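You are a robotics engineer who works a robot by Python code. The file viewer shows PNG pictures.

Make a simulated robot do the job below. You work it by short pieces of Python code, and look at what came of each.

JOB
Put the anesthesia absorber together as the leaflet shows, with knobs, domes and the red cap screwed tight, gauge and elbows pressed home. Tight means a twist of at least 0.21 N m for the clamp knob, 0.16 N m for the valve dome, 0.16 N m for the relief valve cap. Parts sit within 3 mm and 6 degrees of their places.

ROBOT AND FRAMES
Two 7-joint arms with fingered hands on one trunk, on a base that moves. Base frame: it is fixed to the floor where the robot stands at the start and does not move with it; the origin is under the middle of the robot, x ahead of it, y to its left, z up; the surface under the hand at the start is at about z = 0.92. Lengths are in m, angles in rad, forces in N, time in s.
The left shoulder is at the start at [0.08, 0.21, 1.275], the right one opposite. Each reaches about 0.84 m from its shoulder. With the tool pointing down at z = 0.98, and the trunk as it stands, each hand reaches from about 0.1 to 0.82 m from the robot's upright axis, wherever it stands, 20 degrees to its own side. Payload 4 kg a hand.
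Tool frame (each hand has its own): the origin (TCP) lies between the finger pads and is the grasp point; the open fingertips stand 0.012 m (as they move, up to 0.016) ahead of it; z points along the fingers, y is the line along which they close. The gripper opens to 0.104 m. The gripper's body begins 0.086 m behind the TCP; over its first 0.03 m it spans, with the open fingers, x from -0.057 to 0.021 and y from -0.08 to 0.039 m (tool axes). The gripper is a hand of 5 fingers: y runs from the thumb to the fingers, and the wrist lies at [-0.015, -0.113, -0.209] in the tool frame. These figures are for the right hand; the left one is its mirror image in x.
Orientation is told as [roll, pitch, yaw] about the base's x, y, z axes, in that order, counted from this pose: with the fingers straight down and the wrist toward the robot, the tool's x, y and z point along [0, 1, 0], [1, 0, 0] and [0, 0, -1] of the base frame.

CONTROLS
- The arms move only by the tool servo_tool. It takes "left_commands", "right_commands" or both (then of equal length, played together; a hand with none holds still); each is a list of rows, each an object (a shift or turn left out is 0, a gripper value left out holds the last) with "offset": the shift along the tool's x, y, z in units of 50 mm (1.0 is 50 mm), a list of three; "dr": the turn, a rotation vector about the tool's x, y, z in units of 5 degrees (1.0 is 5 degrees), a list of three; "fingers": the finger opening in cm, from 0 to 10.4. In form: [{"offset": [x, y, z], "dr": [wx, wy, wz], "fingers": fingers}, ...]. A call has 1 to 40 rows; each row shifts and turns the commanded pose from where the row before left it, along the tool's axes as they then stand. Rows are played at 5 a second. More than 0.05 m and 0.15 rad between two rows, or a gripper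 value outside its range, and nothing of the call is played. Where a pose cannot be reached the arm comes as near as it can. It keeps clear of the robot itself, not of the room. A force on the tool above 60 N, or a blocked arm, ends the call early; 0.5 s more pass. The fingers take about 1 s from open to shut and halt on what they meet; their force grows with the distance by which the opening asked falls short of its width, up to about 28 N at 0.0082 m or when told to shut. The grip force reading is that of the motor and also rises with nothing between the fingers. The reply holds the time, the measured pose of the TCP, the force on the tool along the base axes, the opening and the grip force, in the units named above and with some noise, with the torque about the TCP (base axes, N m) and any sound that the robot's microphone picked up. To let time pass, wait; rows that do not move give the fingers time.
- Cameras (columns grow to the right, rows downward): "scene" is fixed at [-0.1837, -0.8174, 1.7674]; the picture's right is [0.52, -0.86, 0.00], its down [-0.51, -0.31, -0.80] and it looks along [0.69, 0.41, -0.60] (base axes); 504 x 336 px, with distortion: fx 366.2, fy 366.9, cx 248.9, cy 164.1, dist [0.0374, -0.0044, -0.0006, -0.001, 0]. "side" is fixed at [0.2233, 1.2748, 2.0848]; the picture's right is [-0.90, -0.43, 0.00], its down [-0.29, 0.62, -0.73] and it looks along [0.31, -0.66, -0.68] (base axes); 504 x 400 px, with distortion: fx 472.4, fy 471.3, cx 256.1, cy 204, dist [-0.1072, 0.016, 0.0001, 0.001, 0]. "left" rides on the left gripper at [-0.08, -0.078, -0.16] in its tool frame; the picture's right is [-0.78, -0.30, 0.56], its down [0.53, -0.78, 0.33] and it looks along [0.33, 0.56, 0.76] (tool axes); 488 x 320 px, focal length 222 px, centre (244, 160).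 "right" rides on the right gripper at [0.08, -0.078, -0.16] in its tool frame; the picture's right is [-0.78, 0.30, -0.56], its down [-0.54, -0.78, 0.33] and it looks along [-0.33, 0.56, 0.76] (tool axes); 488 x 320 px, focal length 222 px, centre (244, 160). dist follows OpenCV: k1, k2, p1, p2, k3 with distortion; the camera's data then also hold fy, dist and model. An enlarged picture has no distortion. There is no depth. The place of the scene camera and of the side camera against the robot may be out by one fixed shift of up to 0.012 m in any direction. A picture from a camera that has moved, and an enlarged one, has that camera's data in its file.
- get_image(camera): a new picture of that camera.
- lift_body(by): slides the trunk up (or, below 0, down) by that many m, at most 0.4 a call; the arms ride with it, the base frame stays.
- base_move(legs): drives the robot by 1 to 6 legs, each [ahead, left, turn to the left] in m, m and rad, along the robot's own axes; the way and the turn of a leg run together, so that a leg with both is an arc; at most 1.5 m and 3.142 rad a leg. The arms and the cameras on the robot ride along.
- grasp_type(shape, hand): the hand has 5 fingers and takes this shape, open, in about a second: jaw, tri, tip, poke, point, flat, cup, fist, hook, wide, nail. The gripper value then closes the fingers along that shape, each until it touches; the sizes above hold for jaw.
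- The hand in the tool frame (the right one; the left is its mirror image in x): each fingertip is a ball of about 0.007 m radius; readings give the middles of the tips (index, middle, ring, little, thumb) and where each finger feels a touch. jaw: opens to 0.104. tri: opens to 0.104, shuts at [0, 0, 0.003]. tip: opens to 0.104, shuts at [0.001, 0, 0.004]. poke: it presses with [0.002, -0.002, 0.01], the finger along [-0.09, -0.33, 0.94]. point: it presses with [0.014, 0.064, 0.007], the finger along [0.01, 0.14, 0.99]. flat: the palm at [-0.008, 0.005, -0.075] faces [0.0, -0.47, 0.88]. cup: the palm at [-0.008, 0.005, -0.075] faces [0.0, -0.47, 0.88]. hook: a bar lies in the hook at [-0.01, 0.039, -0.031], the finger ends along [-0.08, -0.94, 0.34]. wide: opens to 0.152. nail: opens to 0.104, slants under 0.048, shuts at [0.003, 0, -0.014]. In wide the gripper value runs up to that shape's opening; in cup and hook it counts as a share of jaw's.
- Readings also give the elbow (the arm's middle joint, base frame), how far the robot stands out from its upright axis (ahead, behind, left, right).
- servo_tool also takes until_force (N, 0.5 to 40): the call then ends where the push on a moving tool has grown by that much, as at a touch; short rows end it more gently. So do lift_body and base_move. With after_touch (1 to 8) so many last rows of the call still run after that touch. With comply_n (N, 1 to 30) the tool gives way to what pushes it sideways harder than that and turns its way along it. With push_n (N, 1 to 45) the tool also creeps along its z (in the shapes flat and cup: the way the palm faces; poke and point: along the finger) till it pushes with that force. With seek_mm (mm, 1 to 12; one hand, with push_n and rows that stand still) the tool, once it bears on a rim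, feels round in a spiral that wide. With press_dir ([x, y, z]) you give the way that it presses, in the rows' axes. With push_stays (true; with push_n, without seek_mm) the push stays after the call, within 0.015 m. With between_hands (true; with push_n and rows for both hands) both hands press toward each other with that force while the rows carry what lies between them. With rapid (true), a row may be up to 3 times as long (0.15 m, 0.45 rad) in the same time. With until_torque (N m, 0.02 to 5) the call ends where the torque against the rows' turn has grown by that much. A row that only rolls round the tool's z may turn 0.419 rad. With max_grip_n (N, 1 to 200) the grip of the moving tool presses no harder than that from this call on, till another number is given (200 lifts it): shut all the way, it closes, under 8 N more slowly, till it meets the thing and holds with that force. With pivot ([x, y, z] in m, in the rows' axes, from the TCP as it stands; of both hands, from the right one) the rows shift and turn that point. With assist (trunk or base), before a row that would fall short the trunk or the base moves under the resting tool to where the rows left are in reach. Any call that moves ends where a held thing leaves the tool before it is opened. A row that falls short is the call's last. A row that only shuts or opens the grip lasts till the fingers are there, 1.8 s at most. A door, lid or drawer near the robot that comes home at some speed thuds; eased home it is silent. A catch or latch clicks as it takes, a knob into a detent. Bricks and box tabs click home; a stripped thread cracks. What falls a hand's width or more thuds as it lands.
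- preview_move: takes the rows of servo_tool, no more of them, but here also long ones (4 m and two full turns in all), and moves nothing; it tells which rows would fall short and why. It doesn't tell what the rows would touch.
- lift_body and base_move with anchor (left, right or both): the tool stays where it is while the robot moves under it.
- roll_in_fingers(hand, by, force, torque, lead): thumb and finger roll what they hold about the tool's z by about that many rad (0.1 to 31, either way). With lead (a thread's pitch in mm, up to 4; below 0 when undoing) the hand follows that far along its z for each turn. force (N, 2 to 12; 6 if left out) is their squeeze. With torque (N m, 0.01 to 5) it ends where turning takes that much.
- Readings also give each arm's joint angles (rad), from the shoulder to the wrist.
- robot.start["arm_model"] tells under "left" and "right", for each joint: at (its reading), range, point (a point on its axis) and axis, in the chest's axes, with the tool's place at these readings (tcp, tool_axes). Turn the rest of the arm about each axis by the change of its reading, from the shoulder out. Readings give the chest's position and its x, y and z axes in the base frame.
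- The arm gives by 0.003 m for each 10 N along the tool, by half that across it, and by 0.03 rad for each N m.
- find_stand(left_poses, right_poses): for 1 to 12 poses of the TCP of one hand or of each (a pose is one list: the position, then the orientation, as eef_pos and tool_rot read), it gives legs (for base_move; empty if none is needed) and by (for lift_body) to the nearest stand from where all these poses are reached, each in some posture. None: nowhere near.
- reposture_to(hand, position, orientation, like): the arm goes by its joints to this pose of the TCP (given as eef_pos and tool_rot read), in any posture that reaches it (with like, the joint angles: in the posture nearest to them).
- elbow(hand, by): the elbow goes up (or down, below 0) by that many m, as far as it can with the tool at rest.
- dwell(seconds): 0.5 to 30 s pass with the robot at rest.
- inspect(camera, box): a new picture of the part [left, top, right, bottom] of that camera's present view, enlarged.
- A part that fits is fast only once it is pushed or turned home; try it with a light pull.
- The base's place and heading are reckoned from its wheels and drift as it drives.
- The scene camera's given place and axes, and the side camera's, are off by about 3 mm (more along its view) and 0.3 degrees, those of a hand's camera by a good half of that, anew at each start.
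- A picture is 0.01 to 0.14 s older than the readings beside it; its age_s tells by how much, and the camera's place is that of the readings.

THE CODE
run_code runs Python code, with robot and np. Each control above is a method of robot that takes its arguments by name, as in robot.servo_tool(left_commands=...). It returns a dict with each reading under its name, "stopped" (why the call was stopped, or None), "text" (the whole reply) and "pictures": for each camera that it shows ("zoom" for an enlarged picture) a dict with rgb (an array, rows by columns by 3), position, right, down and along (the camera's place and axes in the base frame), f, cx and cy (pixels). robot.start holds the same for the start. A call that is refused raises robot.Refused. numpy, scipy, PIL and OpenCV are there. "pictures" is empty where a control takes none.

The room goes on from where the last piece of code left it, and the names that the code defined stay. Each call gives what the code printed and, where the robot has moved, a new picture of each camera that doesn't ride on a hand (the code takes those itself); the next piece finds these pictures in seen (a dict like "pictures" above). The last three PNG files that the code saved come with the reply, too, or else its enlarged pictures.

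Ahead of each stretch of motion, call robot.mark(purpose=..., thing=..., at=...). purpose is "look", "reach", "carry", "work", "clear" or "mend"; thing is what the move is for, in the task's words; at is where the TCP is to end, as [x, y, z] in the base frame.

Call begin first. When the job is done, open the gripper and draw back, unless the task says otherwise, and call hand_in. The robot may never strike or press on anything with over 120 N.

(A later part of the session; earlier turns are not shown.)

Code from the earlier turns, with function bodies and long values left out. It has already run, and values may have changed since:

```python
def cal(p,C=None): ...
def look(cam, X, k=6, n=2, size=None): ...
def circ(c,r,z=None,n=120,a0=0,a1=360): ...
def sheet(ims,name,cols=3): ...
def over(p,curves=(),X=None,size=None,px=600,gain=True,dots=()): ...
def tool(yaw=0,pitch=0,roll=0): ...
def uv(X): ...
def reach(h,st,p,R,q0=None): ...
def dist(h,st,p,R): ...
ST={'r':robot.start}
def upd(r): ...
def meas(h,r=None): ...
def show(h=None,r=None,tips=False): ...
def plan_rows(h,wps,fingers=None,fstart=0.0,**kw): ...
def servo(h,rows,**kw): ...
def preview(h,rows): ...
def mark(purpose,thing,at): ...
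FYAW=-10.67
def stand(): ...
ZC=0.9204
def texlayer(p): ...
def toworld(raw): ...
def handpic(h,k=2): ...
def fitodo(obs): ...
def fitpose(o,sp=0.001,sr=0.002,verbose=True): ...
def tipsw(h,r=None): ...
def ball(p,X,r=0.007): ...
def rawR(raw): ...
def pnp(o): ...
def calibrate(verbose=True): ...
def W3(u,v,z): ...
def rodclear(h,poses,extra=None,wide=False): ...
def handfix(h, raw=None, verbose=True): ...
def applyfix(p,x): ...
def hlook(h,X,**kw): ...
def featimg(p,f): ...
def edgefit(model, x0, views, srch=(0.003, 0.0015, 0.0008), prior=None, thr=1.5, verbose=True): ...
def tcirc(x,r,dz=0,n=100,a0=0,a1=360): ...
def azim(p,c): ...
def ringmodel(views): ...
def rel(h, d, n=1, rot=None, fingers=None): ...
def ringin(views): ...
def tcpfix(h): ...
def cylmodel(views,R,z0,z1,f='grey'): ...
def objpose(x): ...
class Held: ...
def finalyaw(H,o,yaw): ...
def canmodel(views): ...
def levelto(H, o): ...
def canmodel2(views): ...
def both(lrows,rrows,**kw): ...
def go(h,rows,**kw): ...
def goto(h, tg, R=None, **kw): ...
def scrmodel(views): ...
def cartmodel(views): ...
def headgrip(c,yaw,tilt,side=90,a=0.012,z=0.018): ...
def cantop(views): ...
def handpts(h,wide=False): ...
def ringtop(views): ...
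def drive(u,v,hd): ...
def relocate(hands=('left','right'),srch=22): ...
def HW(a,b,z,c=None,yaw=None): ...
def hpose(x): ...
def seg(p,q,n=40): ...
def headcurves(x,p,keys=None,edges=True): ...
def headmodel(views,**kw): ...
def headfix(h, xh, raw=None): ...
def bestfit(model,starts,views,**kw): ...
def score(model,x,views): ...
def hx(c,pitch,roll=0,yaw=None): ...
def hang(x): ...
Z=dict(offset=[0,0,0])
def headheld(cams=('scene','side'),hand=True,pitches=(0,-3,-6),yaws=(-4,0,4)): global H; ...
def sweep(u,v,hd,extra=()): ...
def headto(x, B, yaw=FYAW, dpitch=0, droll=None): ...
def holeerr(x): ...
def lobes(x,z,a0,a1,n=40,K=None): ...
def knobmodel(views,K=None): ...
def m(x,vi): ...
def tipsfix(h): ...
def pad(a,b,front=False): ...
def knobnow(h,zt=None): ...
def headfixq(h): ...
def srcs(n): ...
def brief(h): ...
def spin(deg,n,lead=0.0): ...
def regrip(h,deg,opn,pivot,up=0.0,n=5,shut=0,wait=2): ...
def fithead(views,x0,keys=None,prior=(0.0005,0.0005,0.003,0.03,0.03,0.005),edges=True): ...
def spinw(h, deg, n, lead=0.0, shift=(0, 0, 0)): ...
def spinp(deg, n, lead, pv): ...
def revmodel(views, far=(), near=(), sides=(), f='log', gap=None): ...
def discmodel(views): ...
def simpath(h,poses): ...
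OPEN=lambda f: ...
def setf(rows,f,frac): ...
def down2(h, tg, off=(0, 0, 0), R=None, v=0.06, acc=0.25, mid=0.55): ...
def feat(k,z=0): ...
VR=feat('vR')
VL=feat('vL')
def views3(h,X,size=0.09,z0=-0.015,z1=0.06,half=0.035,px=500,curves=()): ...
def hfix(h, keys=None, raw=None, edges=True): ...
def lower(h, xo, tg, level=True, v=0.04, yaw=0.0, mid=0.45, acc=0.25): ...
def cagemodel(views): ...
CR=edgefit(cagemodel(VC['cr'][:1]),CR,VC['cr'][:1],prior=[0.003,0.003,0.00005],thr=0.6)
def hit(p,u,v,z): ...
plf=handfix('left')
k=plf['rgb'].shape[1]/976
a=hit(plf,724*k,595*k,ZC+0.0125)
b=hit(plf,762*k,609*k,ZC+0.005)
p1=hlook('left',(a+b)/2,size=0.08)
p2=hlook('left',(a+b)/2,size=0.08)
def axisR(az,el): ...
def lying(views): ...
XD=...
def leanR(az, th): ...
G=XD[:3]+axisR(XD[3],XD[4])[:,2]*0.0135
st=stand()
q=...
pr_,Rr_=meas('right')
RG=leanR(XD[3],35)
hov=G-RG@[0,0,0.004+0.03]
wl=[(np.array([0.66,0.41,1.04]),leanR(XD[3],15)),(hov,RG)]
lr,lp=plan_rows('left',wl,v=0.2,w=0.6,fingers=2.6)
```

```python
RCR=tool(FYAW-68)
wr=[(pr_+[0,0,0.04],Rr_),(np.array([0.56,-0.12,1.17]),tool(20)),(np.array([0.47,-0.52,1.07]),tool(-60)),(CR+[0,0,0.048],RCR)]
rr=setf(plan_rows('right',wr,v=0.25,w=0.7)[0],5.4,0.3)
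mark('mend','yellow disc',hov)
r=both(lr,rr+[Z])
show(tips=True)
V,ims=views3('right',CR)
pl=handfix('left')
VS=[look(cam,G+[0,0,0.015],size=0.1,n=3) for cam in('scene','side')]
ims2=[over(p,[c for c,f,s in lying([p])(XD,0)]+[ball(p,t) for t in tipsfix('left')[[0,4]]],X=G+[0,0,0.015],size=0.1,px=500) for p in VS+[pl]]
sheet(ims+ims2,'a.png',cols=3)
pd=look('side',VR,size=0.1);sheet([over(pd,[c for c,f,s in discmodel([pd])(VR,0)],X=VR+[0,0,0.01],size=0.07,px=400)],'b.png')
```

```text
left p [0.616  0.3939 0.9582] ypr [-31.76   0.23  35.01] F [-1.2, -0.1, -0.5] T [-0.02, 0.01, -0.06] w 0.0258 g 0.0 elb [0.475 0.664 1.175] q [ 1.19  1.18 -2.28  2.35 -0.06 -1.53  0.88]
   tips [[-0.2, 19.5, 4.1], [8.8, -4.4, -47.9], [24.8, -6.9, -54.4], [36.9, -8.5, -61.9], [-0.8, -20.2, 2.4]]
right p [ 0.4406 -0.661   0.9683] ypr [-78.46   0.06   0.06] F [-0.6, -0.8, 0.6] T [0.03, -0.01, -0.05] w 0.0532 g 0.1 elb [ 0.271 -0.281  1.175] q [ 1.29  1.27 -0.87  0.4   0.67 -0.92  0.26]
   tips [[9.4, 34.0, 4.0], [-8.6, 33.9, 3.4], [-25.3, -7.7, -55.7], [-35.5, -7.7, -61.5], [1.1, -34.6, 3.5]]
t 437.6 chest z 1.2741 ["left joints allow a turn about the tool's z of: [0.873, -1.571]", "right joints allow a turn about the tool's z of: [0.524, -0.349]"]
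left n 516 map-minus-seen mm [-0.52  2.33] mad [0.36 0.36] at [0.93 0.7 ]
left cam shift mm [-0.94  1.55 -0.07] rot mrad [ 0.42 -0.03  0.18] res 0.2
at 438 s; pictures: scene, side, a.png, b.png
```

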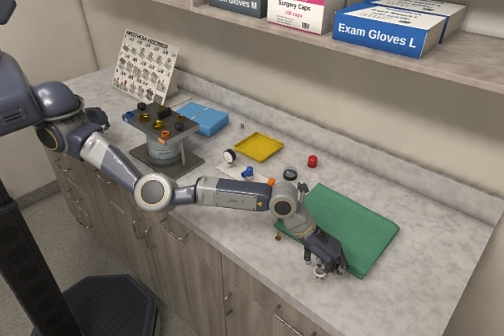

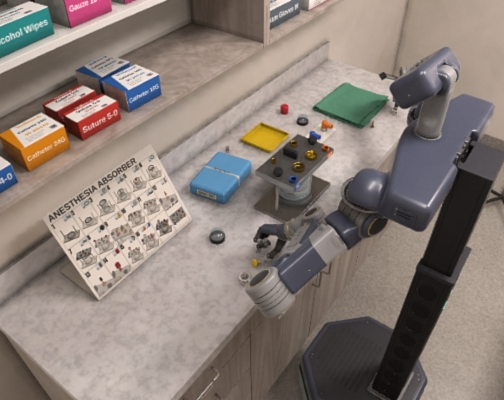

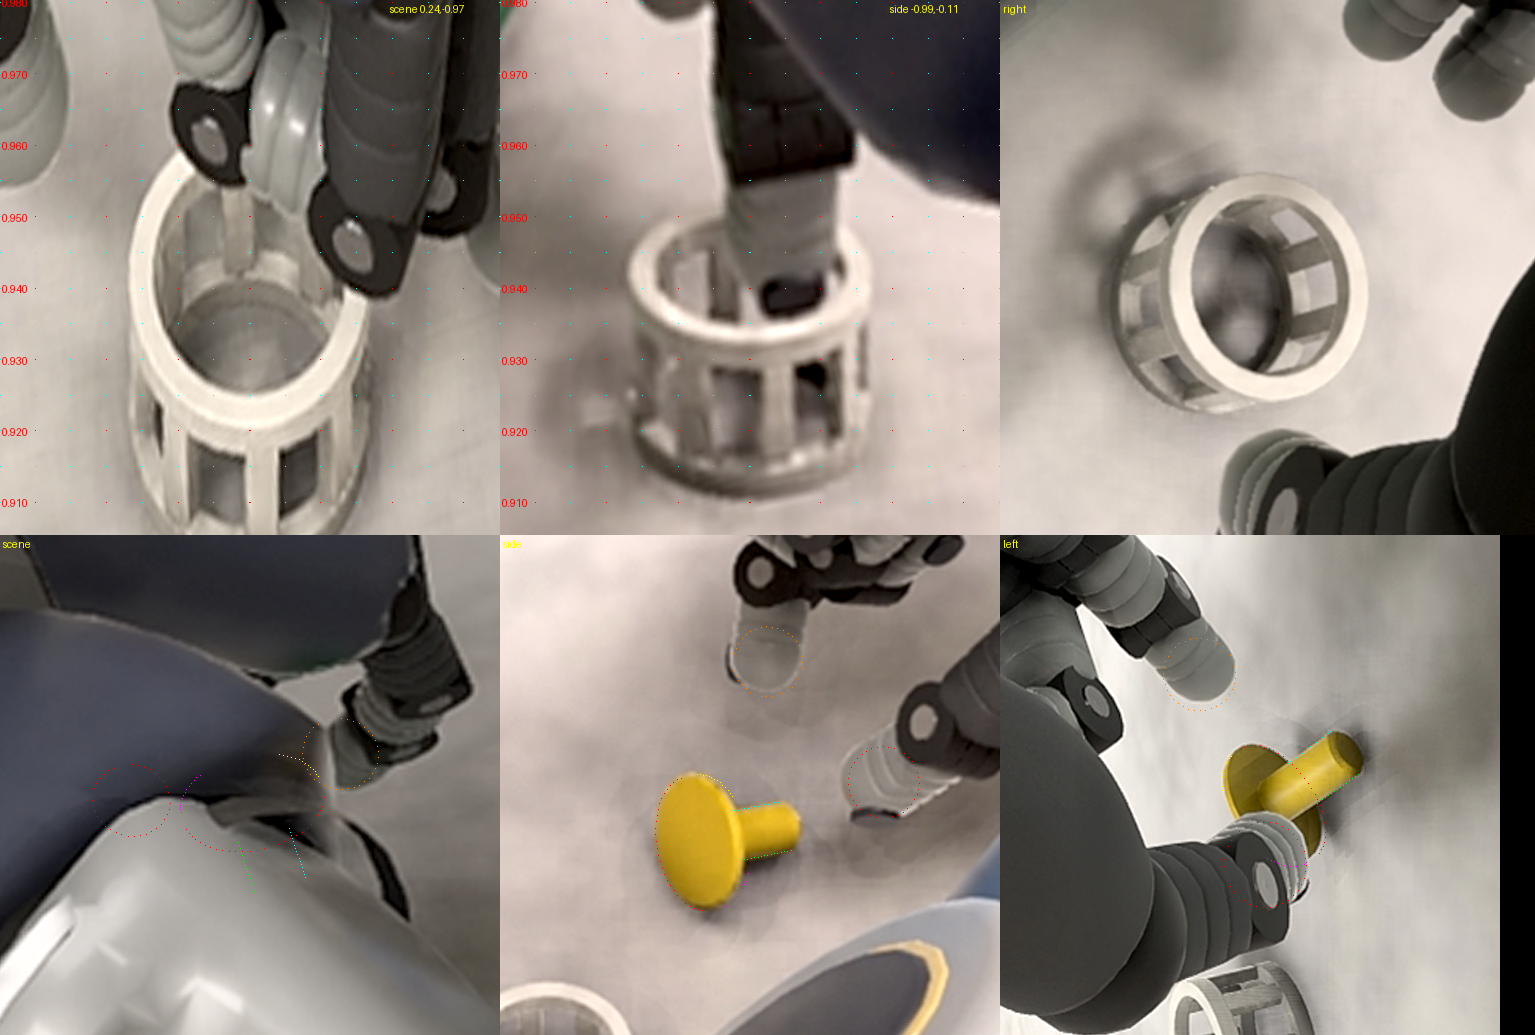

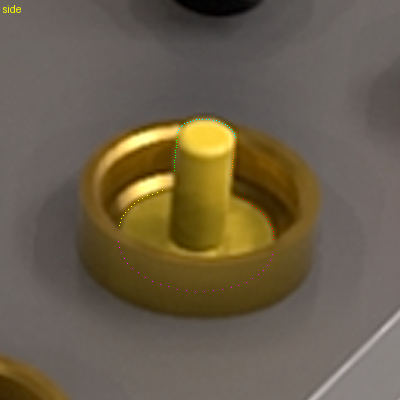

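```python
pt,Rt=tcpfix('left');p0,R_=meas('left')
mid=tipsfix('left')[[0,4]].mean(0);d=G+[0,0,0.0003]-mid;print(d)
dz=Rt[:,2]*(d@Rt[:,2]);dl=d-dz
rows=plan_rows('left',[(p0+dl+0.4*dz,R_),(p0+d,R_)],v=0.04,acc=0.25)[0]
mark('mend','yellow disc',G)
r=servo('left',rows+[Z],until_force=3)
show('left',tips=True)
pl=handfix('left');print(tipsfix('left')[[0,4]]-G)
pd=look('side',G+[0,0,0.01],size=0.1,n=3)
sheet([over(p,[c for c,f,s in lying([p])(XD,0)]+[ball(p,t) for t in tipsfix('left')[[0,4]]],X=G+[0,0,0.005],size=0.07,px=600,dots=[G]) for p in (pd,pl)],'a.png')
```

```text
[ 0.0107  0.0126 -0.0262]
left p [0.6264 0.4054 0.9325] ypr [-31.76   0.23  35.12] F [-0.5, -0.2, 2.4] T [-0.03, -0.07, -0.01] w 0.0256 g 0.1 elb [0.466 0.669 1.18 ] q [ 1.23  1.2  -2.35  2.27 -0.11 -1.42  0.93]
   tips [[0.2, 19.1, 3.9], [8.8, -4.4, -47.9], [24.8, -6.9, -54.4], [36.9, -8.5, -61.9], [-0.8, -20.2, 2.4]]
t 439.2 chest z 1.273 ['left_touch: [[-0.0029, 0.0208, 0.0119], -, -, -, -]', "left joints allow a turn about the tool's z of: [0.698, -2.793]"]
left n 471 map-minus-seen mm [-2.97 -0.22] mad [0.67 0.62] at [0.95 0.72]
left cam shift mm [-0.75  1.7  -0.28] rot mrad [-0.24  0.03  0.41] res 0.26
[[ 0.0168 -0.0104  0.0003]
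 [-0.0175  0.0089  0.0011]]
at 439 s; pictures: scene, side, a.png
```

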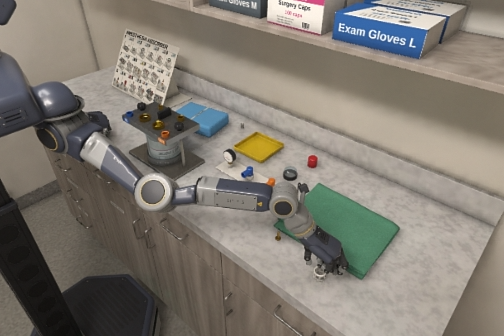

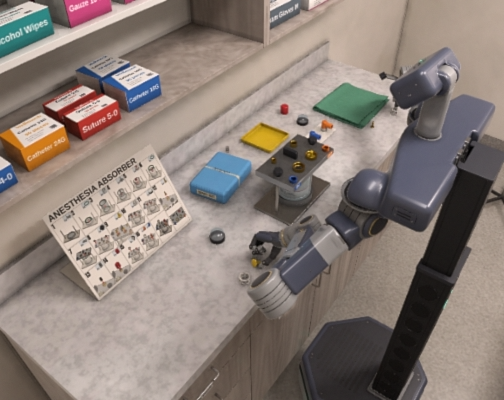

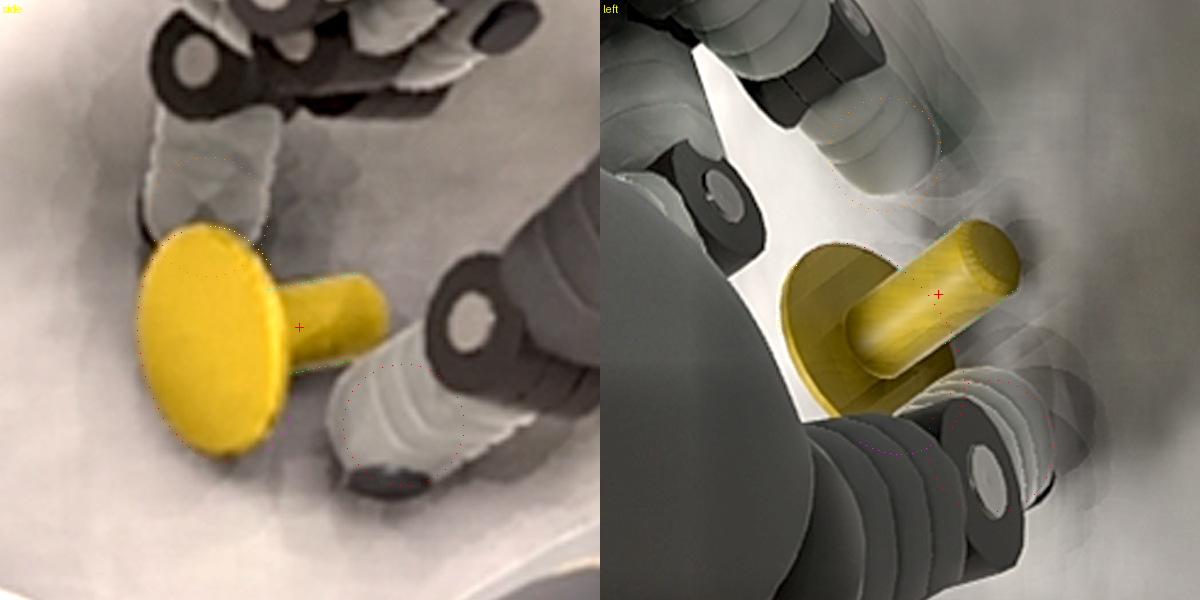

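```python
r=servo('left',[OPEN(0),Z,Z],max_grip_n=4)
show('left',tips=True)
pl=hlook('left',G,size=0.08)
pd=look('side',G+[0,0,0.01],size=0.1,n=3)
sheet([over(p,[c for c,f,s in lying([p])(XD,0)]+[ball(p,t) for t in tipsfix('left')[[0,4]]],X=G+[0,0,0.005],size=0.07,px=600,dots=[G]) for p in (pd,pl)],'a.png')
```

```text
left p [0.6268 0.4054 0.932 ] ypr [-31.76   0.    35.18] F [0.8, -0.6, 4.5] T [-0.01, -0.06, -0.01] w 0.0 g 2.6 elb [0.466 0.669 1.18 ] q [ 1.23  1.2  -2.35  2.28 -0.11 -1.42  0.93]
   tips [[-0.9, 11.0, 5.3], [8.8, -4.4, -47.9], [24.8, -6.9, -54.4], [36.9, -8.5, -61.9], [0.4, -11.7, 3.6]]
t 440.3 chest z 1.273 ['left_mean force: [0.52, -1.36, 3.64]', 'left_touch: [[-0.0024, 0.0123, 0.0109], -, -, -, [-0.0009, -0.005, 0.005]]', 'right_mean force: [-0.07, 0.05, 0.11]', "left joints allow a turn about the tool's z of: [0.698, -2.793]"]
at 440 s; pictures: scene, side, a.png
```

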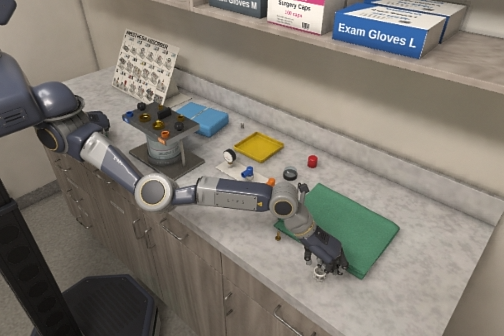

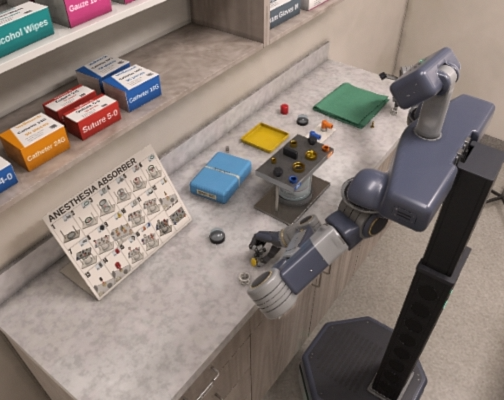

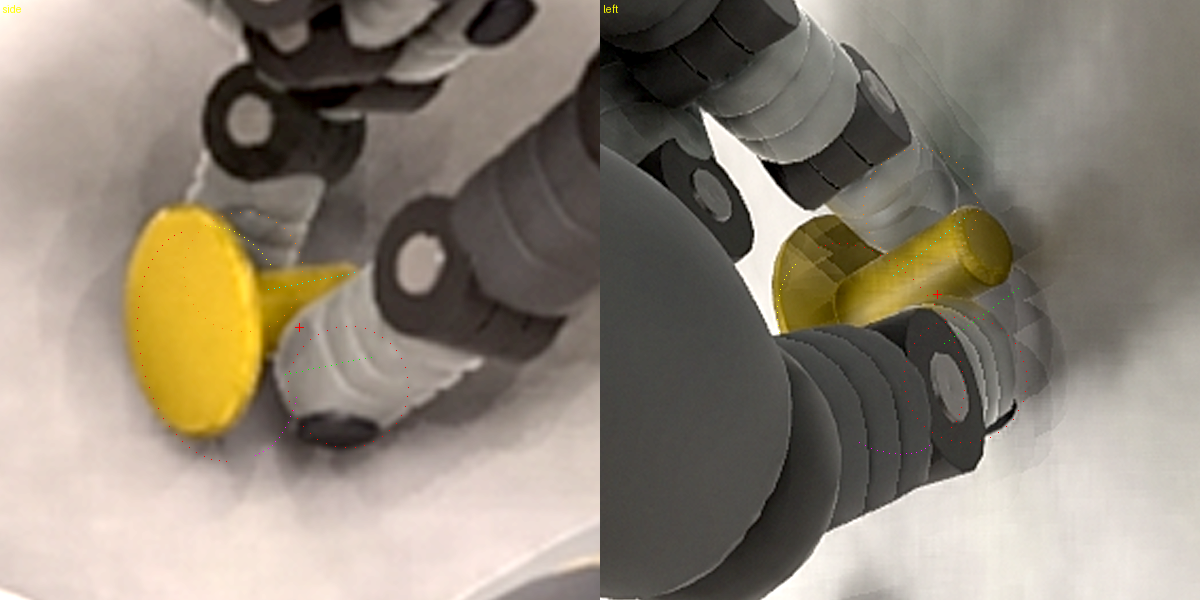

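```python
p0,R_=meas('left');MT=np.array([0,0,0.004]);g0=p0+R_@MT
def at_(g,R): return (np.asarray(g)-R@MT,R)
R1=leanR(XD[3],0);R2=leanR(XD[3],-36)
g2=np.array([0.655,0.395,g0[2]+0.018])
wl=[at_(g0+[0,0,0.012],R_),at_((g0+g2)/2+[0,0,0.012],R1),at_(g2,R2)]
rows=plan_rows('left',wl,v=0.07,w=0.55,acc=0.15)[0];print(len(rows))
mark('mend','yellow disc',g2)
r=go('left',rows)
show('left',tips=True)
pl=handfix('left');g=tipsfix('left')[[0,4]].mean(0);print(g)
VS=[look(cam,g,size=0.1,n=3) for cam in('scene','side')]
sheet([over(p,[ball(p,t) for t in tipsfix('left')[[0,4]]],X=g,size=0.08,px=500) for p in VS+[pl]],'a.png')
```

```text
16
left p [0.6564 0.3985 0.9488] ypr [-31.08   0.11 -35.92] F [-0.3, 1.3, -0.1] T [0.01, 0.01, 0.0] w 0.0046 g 2.8 elb [0.37  0.704 1.196] q [ 1.57  1.27 -1.93  1.68  2.1  -0.79 -0.42]
   tips [[-1.4, 9.2, 4.7], [9.2, -3.8, -54.0], [25.6, -5.5, -61.1], [36.3, -7.3, -67.5], [-1.2, -10.8, 2.9]]
t 444.3 chest z 1.2761 ['left_touch: [[-0.0015, 0.0042, 0.0046], -, -, -, [-0.0008, -0.0064, 0.0037]]', "left joints allow a turn about the tool's z of: [2.618, -0.524]"]
left n 306 map-minus-seen mm [-0.06  0.71] mad [0.24 0.3 ] at [0.81 0.23]
left cam shift mm [-0.71  1.13  1.08] rot mrad [1.14 0.5  0.23] res 0.18
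[0.6532 0.3974 0.9475]
at 444 s; pictures: scene, side, a.png
```

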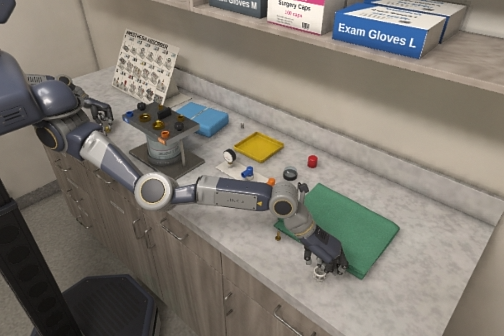

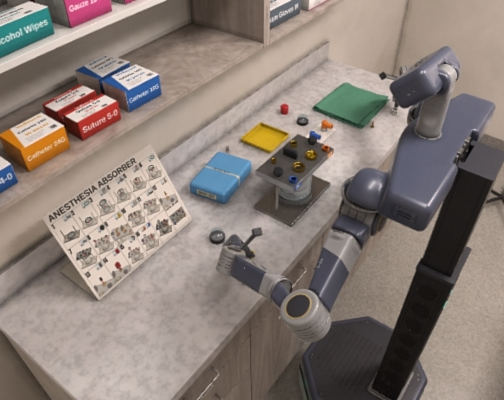

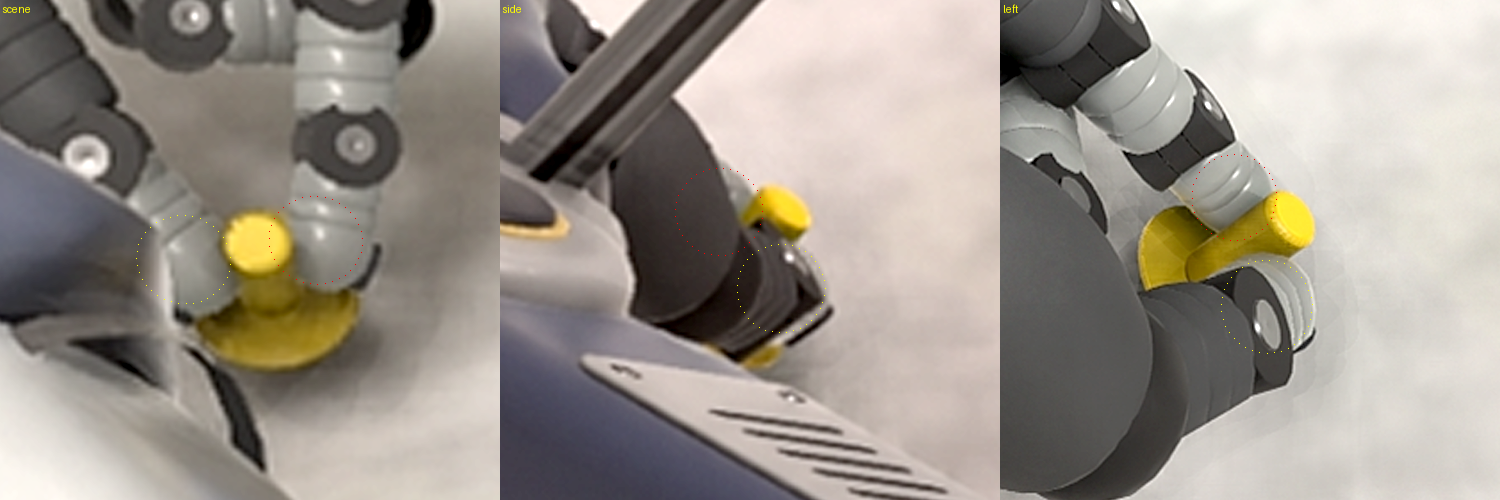

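```python
vs=[VS[0],pl]
def lying2(views):
    def m(x,vi):
        Rm=axisR(x[3],x[4]);o=np.asarray(x[:3]);d=Rm.T@(cal(views[vi])['position']-o);a=np.degrees(np.arctan2(d[1],d[0]));out=[]
        out.append((circ([0,0,0.002],0.0135,n=50)@Rm.T+o,'yellow',0))
        out.append((circ([0,0,0.0236],0.005,n=20,a0=a+95,a1=a+265)@Rm.T+o,'yellow',0))
        for s in(-1,1):
            an=np.radians(a+s*90);out.append((np.c_[np.full(16,0.005*np.cos(an)),np.full(16,0.005*np.sin(an)),np.linspace(0.005,0.023,16)]@Rm.T+o,'yellow',0))
        return out
    return m
x0=np.r_[g-axisR(XD[3],np.radians(52))[:,2]*0.014,XD[3],np.radians(52)]
xd=edgefit(lying2(vs),x0,vs,prior=[0.003,0.003,0.003,0.2,0.2],thr=0.6,srch=(0.004,0.003,0.0015,0.0008))
low=xd[2]-0.0135*np.cos(xd[4])-ZC;print(np.degrees(xd[3:]),'gap',low)
sheet([over(p,[c for c,f,s in lying2(vs)(xd,i)],X=g,size=0.06,px=500) for i,p in enumerate(vs)],'a.png')
```

```text
fit [ 0.6592  0.4024  0.934  -2.2282  0.9317] n 162 inl 97 sd mm [0.09 0.09 0.11 9.03 6.27]
[-127.6655   53.3809] gap 0.005536441060863817
at 444 s; pictures: a.png
```

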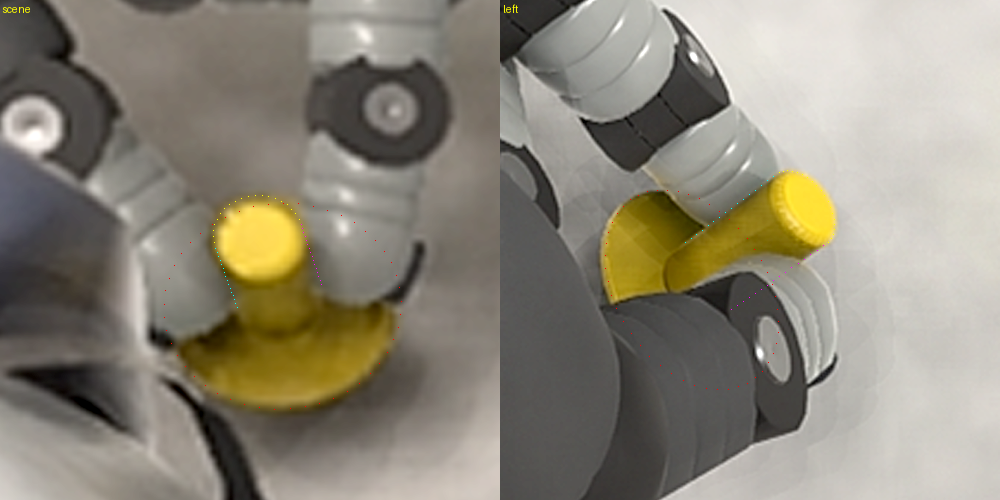

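```python
rows=rel('left',[0.001,0.0013,-0.0058],3)+[Z,OPEN(2.8),Z,Z]
r=servo('left',rows)
show('left',tips=True)
pl=hlook('left',g,size=0.09)
VS=[look(cam,g,size=0.1,n=3) for cam in('scene','side')]
sheet([over(p,X=g-[0,0,0.01],size=0.08,px=500) for p in VS+[pl]],'a.png')
```

```text
left p [0.6585 0.3991 0.9415] ypr [-31.02   0.11 -35.81] F [-0.9, -0.6, -0.6] T [0.02, 0.0, -0.01] w 0.0294 g 0.1 elb [0.37  0.702 1.194] q [ 1.56  1.27 -1.94  1.66  2.11 -0.78 -0.43]
   tips [[0.1, 21.4, 4.0], [8.8, -4.0, -48.1], [25.4, -7.6, -55.8], [35.8, -7.9, -61.9], [-0.1, -22.0, 3.4]]
t 446.5 chest z 1.2744 ['left_mean force: [0.09, 0.12, -0.23]', 'right_mean force: [0.11, 0.0, -0.13]', "left joints allow a turn about the tool's z of: [2.443, -0.524]"]
at 447 s; pictures: scene, side, a.png
```

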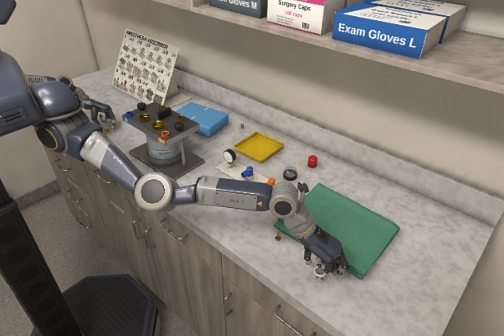

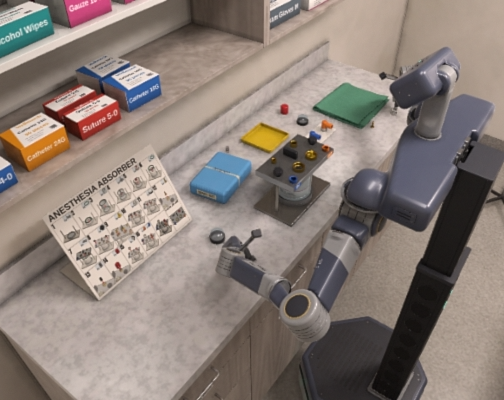

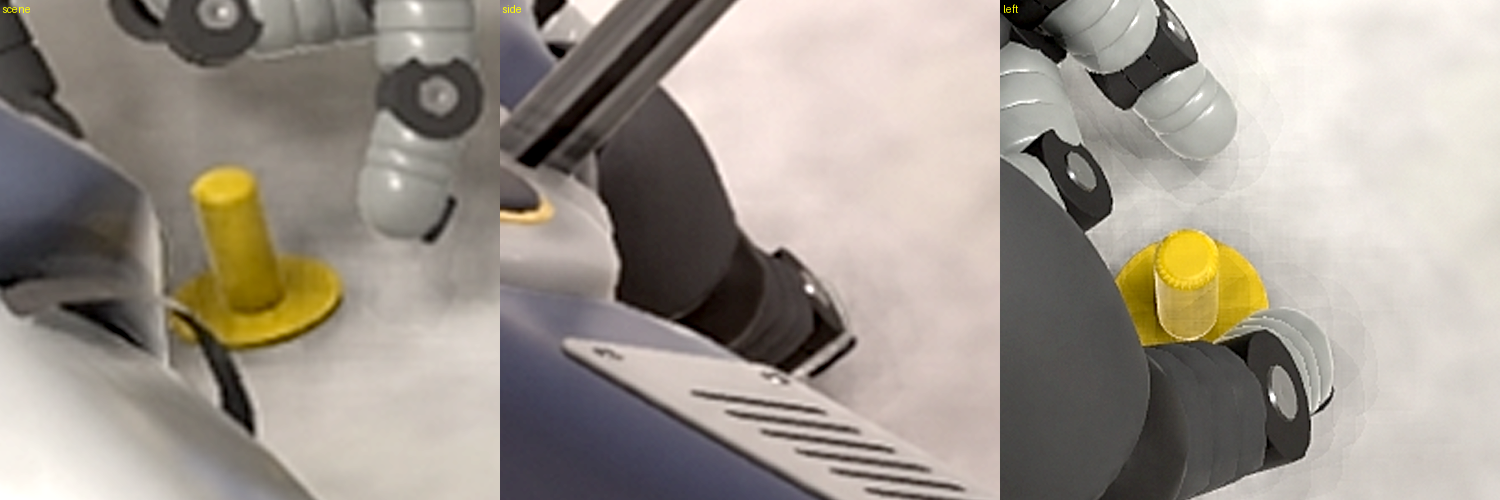

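```python
pl=handfix('left')
vs=[VS[0],pl]
dmv=lambda vs: revmodel(vs,far=[(0.0135,0.0025,35),(0.005,0.0238)],near=[(0.0135,0.0003)],sides=[(0.005,0.006,0.023)],f='yellow')
D1=bestfit(dmv(vs),[np.array([0.659+i,0.409+j,ZC]) for i in(-0.003,0,0.003) for j in(-0.003,0,0.003)],vs,prior=[0.004,0.004,0.0002],thr=0.6)
ims=[over(p,[c for c,f,s in dmv(vs)(D1,i)],X=D1+[0,0,0.012],size=0.06,px=400) for i,p in enumerate(vs)]
sheet(ims,'a.png')
```

```text
left n 312 map-minus-seen mm [-0.43  2.11] mad [0.23 0.31] at [0.81 0.24]
left cam shift mm [ 0.27  1.02 -0.45] rot mrad [ 1.39 -0.07  0.05] res 0.15
scores [np.float32(12.02), np.float32(12.02), np.float32(12.01), np.float32(12.01), np.float32(12.0), np.float32(11.96), np.float32(9.55), np.float32(9.44), np.float32(5.5)] [0.6586 0.4077 0.9196]
at 447 s; pictures: a.png
```

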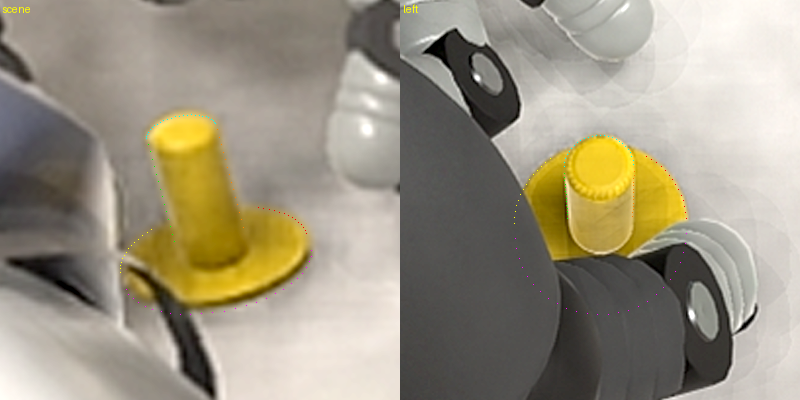

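```python
D1[2]=ZC;D1[:2]+=[-0.0003,-0.0006]
p0,R_=meas('left');pt,Rt=tcpfix('left');off=p0-pt
Rv=tool(-31);MT=np.array([-0.0005,-0.0004,0.0036])
tg=D1+[0,0,0.0192]
wl=[at_((pt+Rt@MT+tg)/2+[0,0,0.002]+off,leanR(XD[3],-18)),at_(tg+off,Rv)]
rows=plan_rows('left',wl,v=0.06,w=0.5,acc=0.15)[0]
mark('reach','yellow disc',tg)
r=go('left',rows+[Z])
show('left',tips=True)
pl=handfix('left');print((tipsfix('left')[[0,4]].mean(0)-tg)*1000)
VS=[look(cam,tg,size=0.1,n=3) for cam in('scene','side')]
sheet([over(p,[ball(p,t) for t in tipsfix('left')[[0,4]]]+[c for c,f,s in dmv([p])(D1,0)],X=tg,size=0.08,px=500) for p in VS+[pl]],'a.png')
```

```text
left p [0.6576 0.4053 0.9441] ypr [-31.25  -0.34  -0.17] F [1.1, 0.1, -0.9] T [0.0, 0.0, 0.02] w 0.0283 g 0.0 elb [0.406 0.708 1.263] q [ 1.46  1.51 -2.08  2.08  0.88 -0.57  0.59]
   tips [[0.1, 20.9, 3.8], [9.2, -3.6, -47.0], [25.0, -7.2, -54.8], [35.8, -7.9, -61.9], [-0.1, -22.0, 3.4]]
t 448.8 chest z 1.2742 ["left joints allow a turn about the tool's z of: [0.175, -1.396]"]
left n 154 map-minus-seen mm [-1.25  2.36] mad [0.13 0.15] at [0.82 0.27]
left cam shift mm [-0.78  1.88 -0.19] rot mrad [0.56 0.23 0.64] res 0.14
[-1.9675  0.5529  0.6931]
at 449 s; pictures: scene, side, a.png
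```

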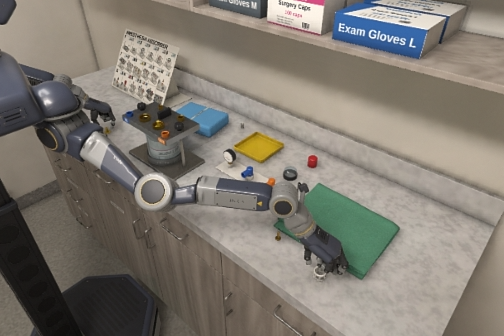

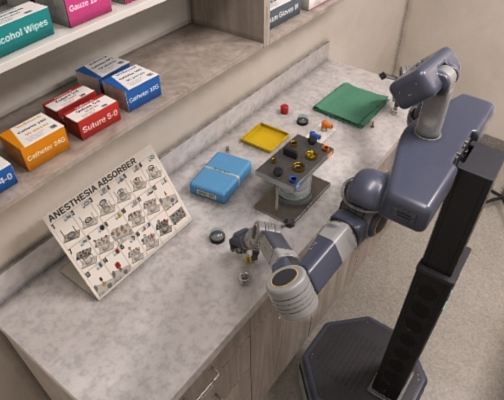

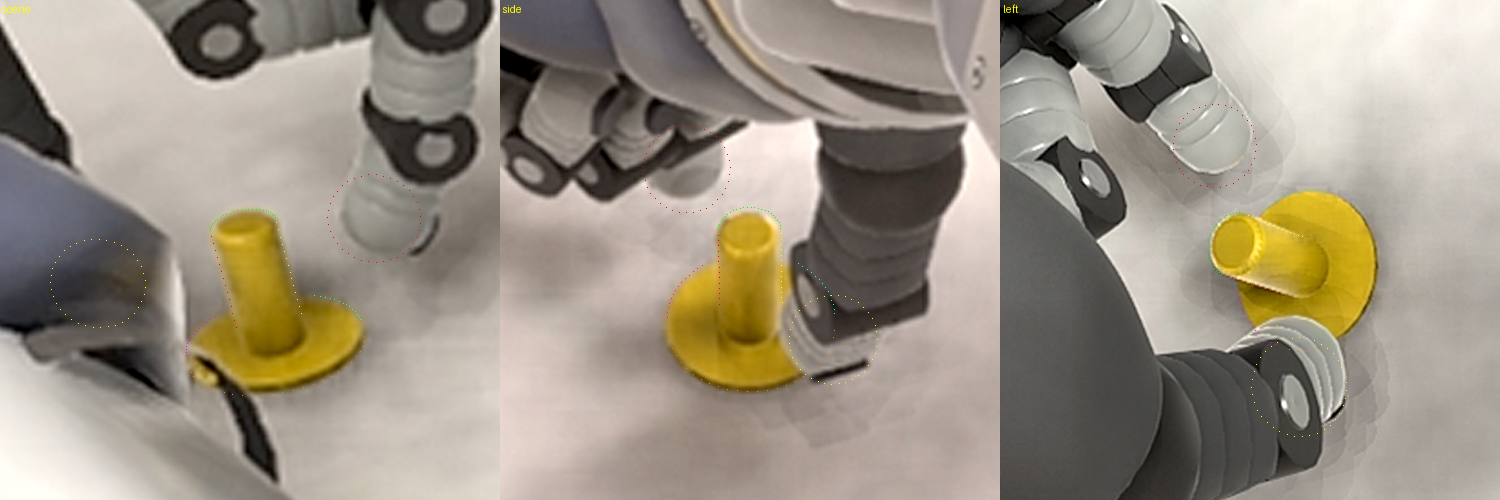

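```python
pr=handfix('right');print(tcpfix('right')[0],CR)
VS=[look(cam,CR+[0,0,0.03],size=0.12,n=3) for cam in('scene','side')]
vs=VS+[pr]
CR2=edgefit(cagemodel([pr]),CR,[pr],prior=[0.003,0.003,0.00005],thr=0.6)
sheet([over(p,[ball(p,t) for t in tipsfix('right')[[0,1,4]]]+[c for c,f,s in cagemodel([p])(CR,0)],X=CR+[0,0,0.03],size=0.11,px=600) for p in vs],'a.png')
```

```text
right n 246 map-minus-seen mm [ 1.81 -0.85] mad [0.15 0.14] at [ 0.52 -0.89]
right cam shift mm [ 1.11 -1.94 -0.77] rot mrad [-0.06 -1.82  1.27] res 0.12
[ 0.443  -0.6631  0.9684] [ 0.4408 -0.6607  0.9204]
fit [ 0.4408 -0.6607  0.9204] n 99 inl 91 sd mm [0.05 0.06 0.05]
at 449 s; pictures: a.png
```

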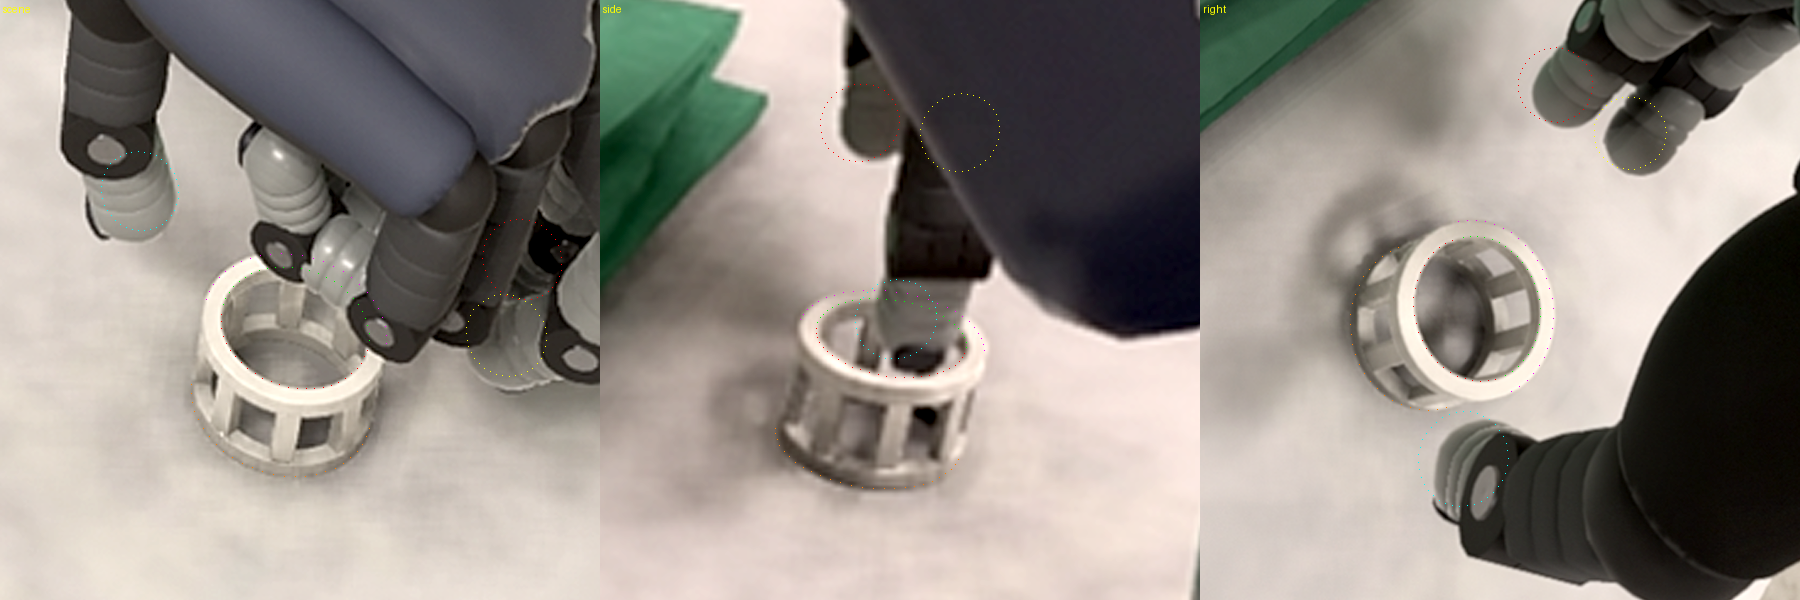

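```python
TOFF={'right':np.array([-0.0018,0,0]),'left':np.array([0,0.0005,0])}
def tcpa(h):
    pt,Rt=tcpfix(h);return pt+Rt@TOFF[h],Rt
def tipsa(h): return tipsfix(h)+tcpfix(h)[1]@TOFF[h]
tr=CR+[0,0,0.0215]-RCR@[0,0.0005,0]
rr=down2('right',tr,tcpfix('right')[1]@TOFF['right'])
mark('reach','yellow disc and white cage',tr)
r=both([OPEN(0),Z,Z],rr,max_grip_n=4)
show(tips=True)
pl=hlook('left',tg,size=0.08);pr=handfix('right');print((tcpa('right')[0]-tr)*1000)
VS=[look(cam,tg,size=0.1,n=2) for cam in('scene','side')]
ims=[over(p,[c for c,f,s in dmv([p])(D1,0)],X=tg,size=0.07,px=450) for p in VS+[pl]]
VS=[look(cam,CR+[0,0,0.02],size=0.12,n=2) for cam in('scene','side')]
ims+=[over(p,[ball(p,t) for t in tipsa('right')[[0,1,4]]]+[c for c,f,s in cagemodel([p])(CR,0)],X=CR+[0,0,0.02],size=0.1,px=450) for p in VS+[pr]]
sheet(ims,'a.png')
```

```text
left p [0.6575 0.4051 0.9443] ypr [-31.25  -0.34  -0.29] F [0.2, 0.8, 0.1] T [0.01, 0.01, 0.02] w 0.0031 g 3.4 elb [0.405 0.705 1.269] q [ 1.46  1.51 -2.08  2.08  0.88 -0.57  0.59]
   tips [[-1.2, 8.7, 5.1], [9.4, -2.9, -46.4], [25.0, -7.2, -54.8], [35.8, -7.9, -61.9], [-0.8, -12.6, 2.1]]
right p [ 0.4418 -0.658   0.9421] ypr [-78.46   0.     0.17] F [0.9, -0.3, -0.4] T [-0.06, -0.05, 0.0] w 0.0532 g 0.1 elb [ 0.275 -0.278  1.16 ] q [ 1.28  1.24 -0.87  0.38  0.66 -0.86  0.26]
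   tips [[9.4, 34.0, 4.0], [-8.6, 33.9, 3.4], [-25.3, -7.7, -55.7], [-35.5, -7.7, -61.5], [1.1, -34.6, 3.5]]
t 450.0 chest z 1.2742 ['left_touch: [[0.0, 0.0029, 0.0048], -, -, -, [0.0011, -0.0063, 0.003]]', "left joints allow a turn about the tool's z of: [0.175, -1.396]", "right joints allow a turn about the tool's z of: [0.524, -0.349]"]
right n 233 map-minus-seen mm [0.9  0.65] mad [0.15 0.22] at [ 0.51 -0.89]
right cam shift mm [ 0.61 -0.63 -0.56] rot mrad [0.45 1.1  1.71] res 0.08
[-0.1112  1.1658 -0.3365]
at 450 s; pictures: scene, side, a.png
```

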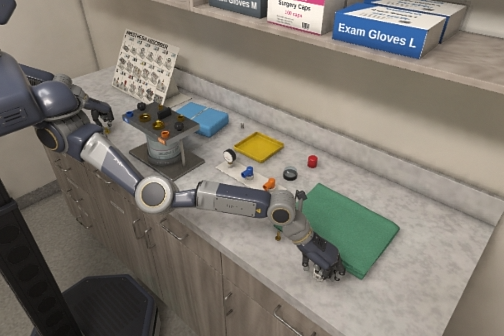

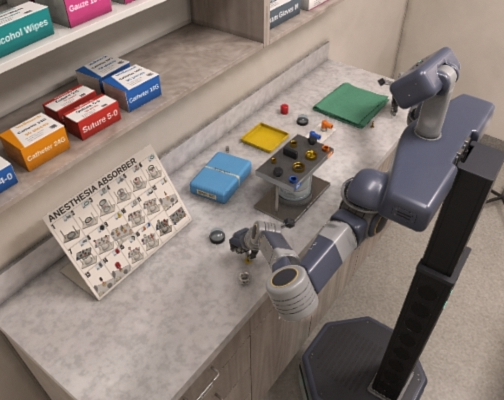

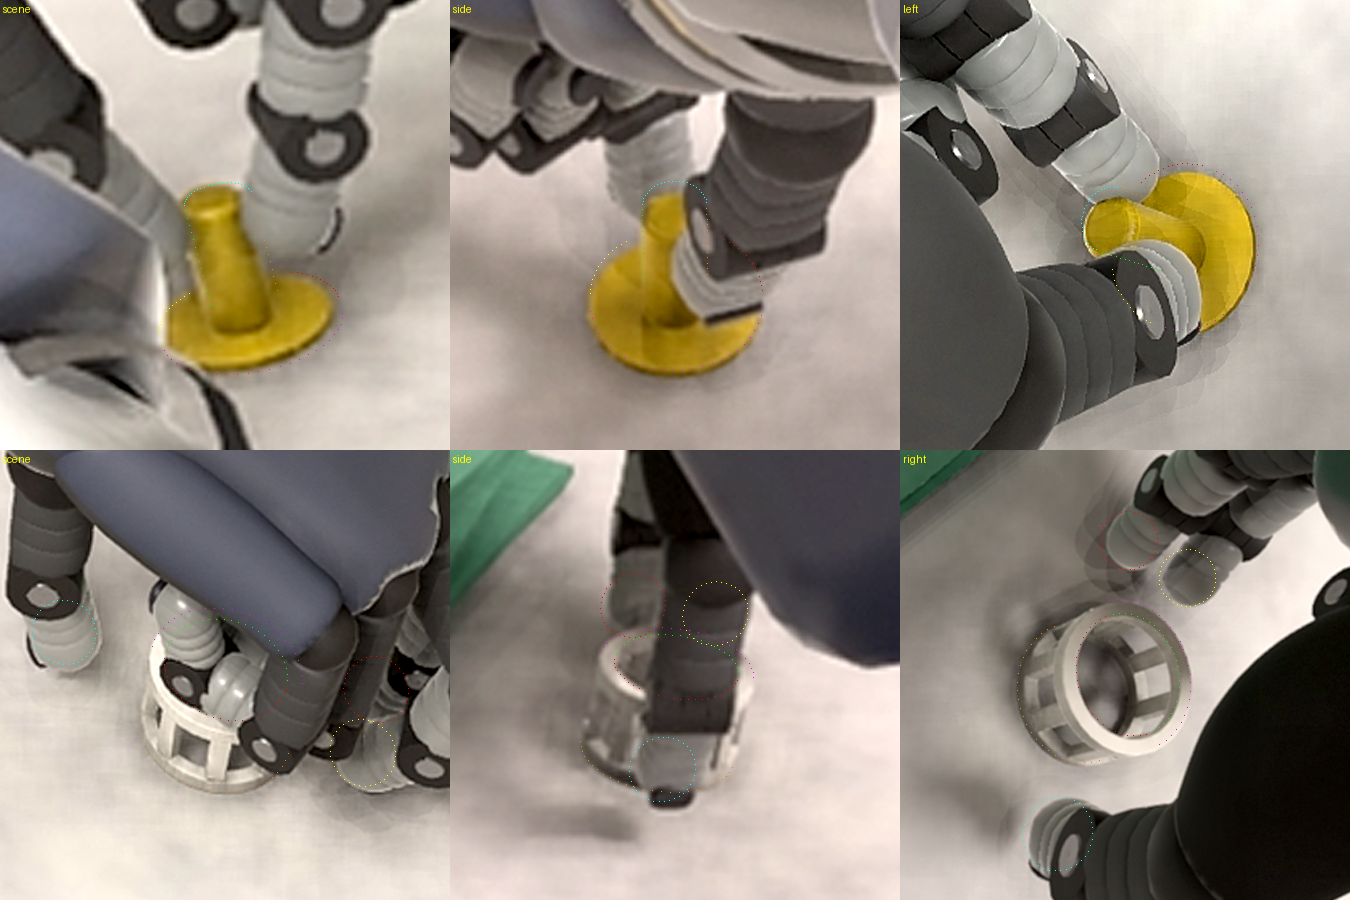

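```python
pl_,Rl_=meas('left')
RVL=tool(-60)
wl=[(pl_+[0,0,0.03],Rl_),(np.array([0.652,0.34,1.12]),tool(-40)),(np.array([0.632,0.20,1.168]),tool(-55)),(VL+[0,0,0.06],RVL),(VL+[0,0,0.042],RVL)]
rows=plan_rows('left',wl,v=0.2,w=0.6,acc=0.35)[0]
mark('carry','yellow disc',wl[-1][0])
r=go('left',rows+[Z])
show('left',tips=True)
V,ims=views3('left',VL)
sheet(ims,'a.png',cols=3)
```

```text
left p [0.6178 0.11   1.1351] ypr [-59.67   0.11  -0.23] F [-0.5, -0.6, 0.4] T [0.01, -0.02, -0.01] w 0.0016 g 4.2 elb [0.614 0.513 1.324] q [ 0.46  1.75 -1.42  1.9   1.4  -1.13  0.68]
   tips [[-0.8, 7.6, 4.9], [8.1, -3.1, -54.7], [25.1, -6.3, -61.5], [36.7, -7.0, -67.9], [-0.3, -11.8, 2.2]]
t 454.3 chest z 1.2757 ['left_touch: [[0.0011, 0.0028, 0.0034], -, -, -, [0.0011, -0.0063, 0.0028]]', "left joints allow a turn about the tool's z of: [2.618, -2.094]"]
at 454 s; pictures: scene, side, a.png
```

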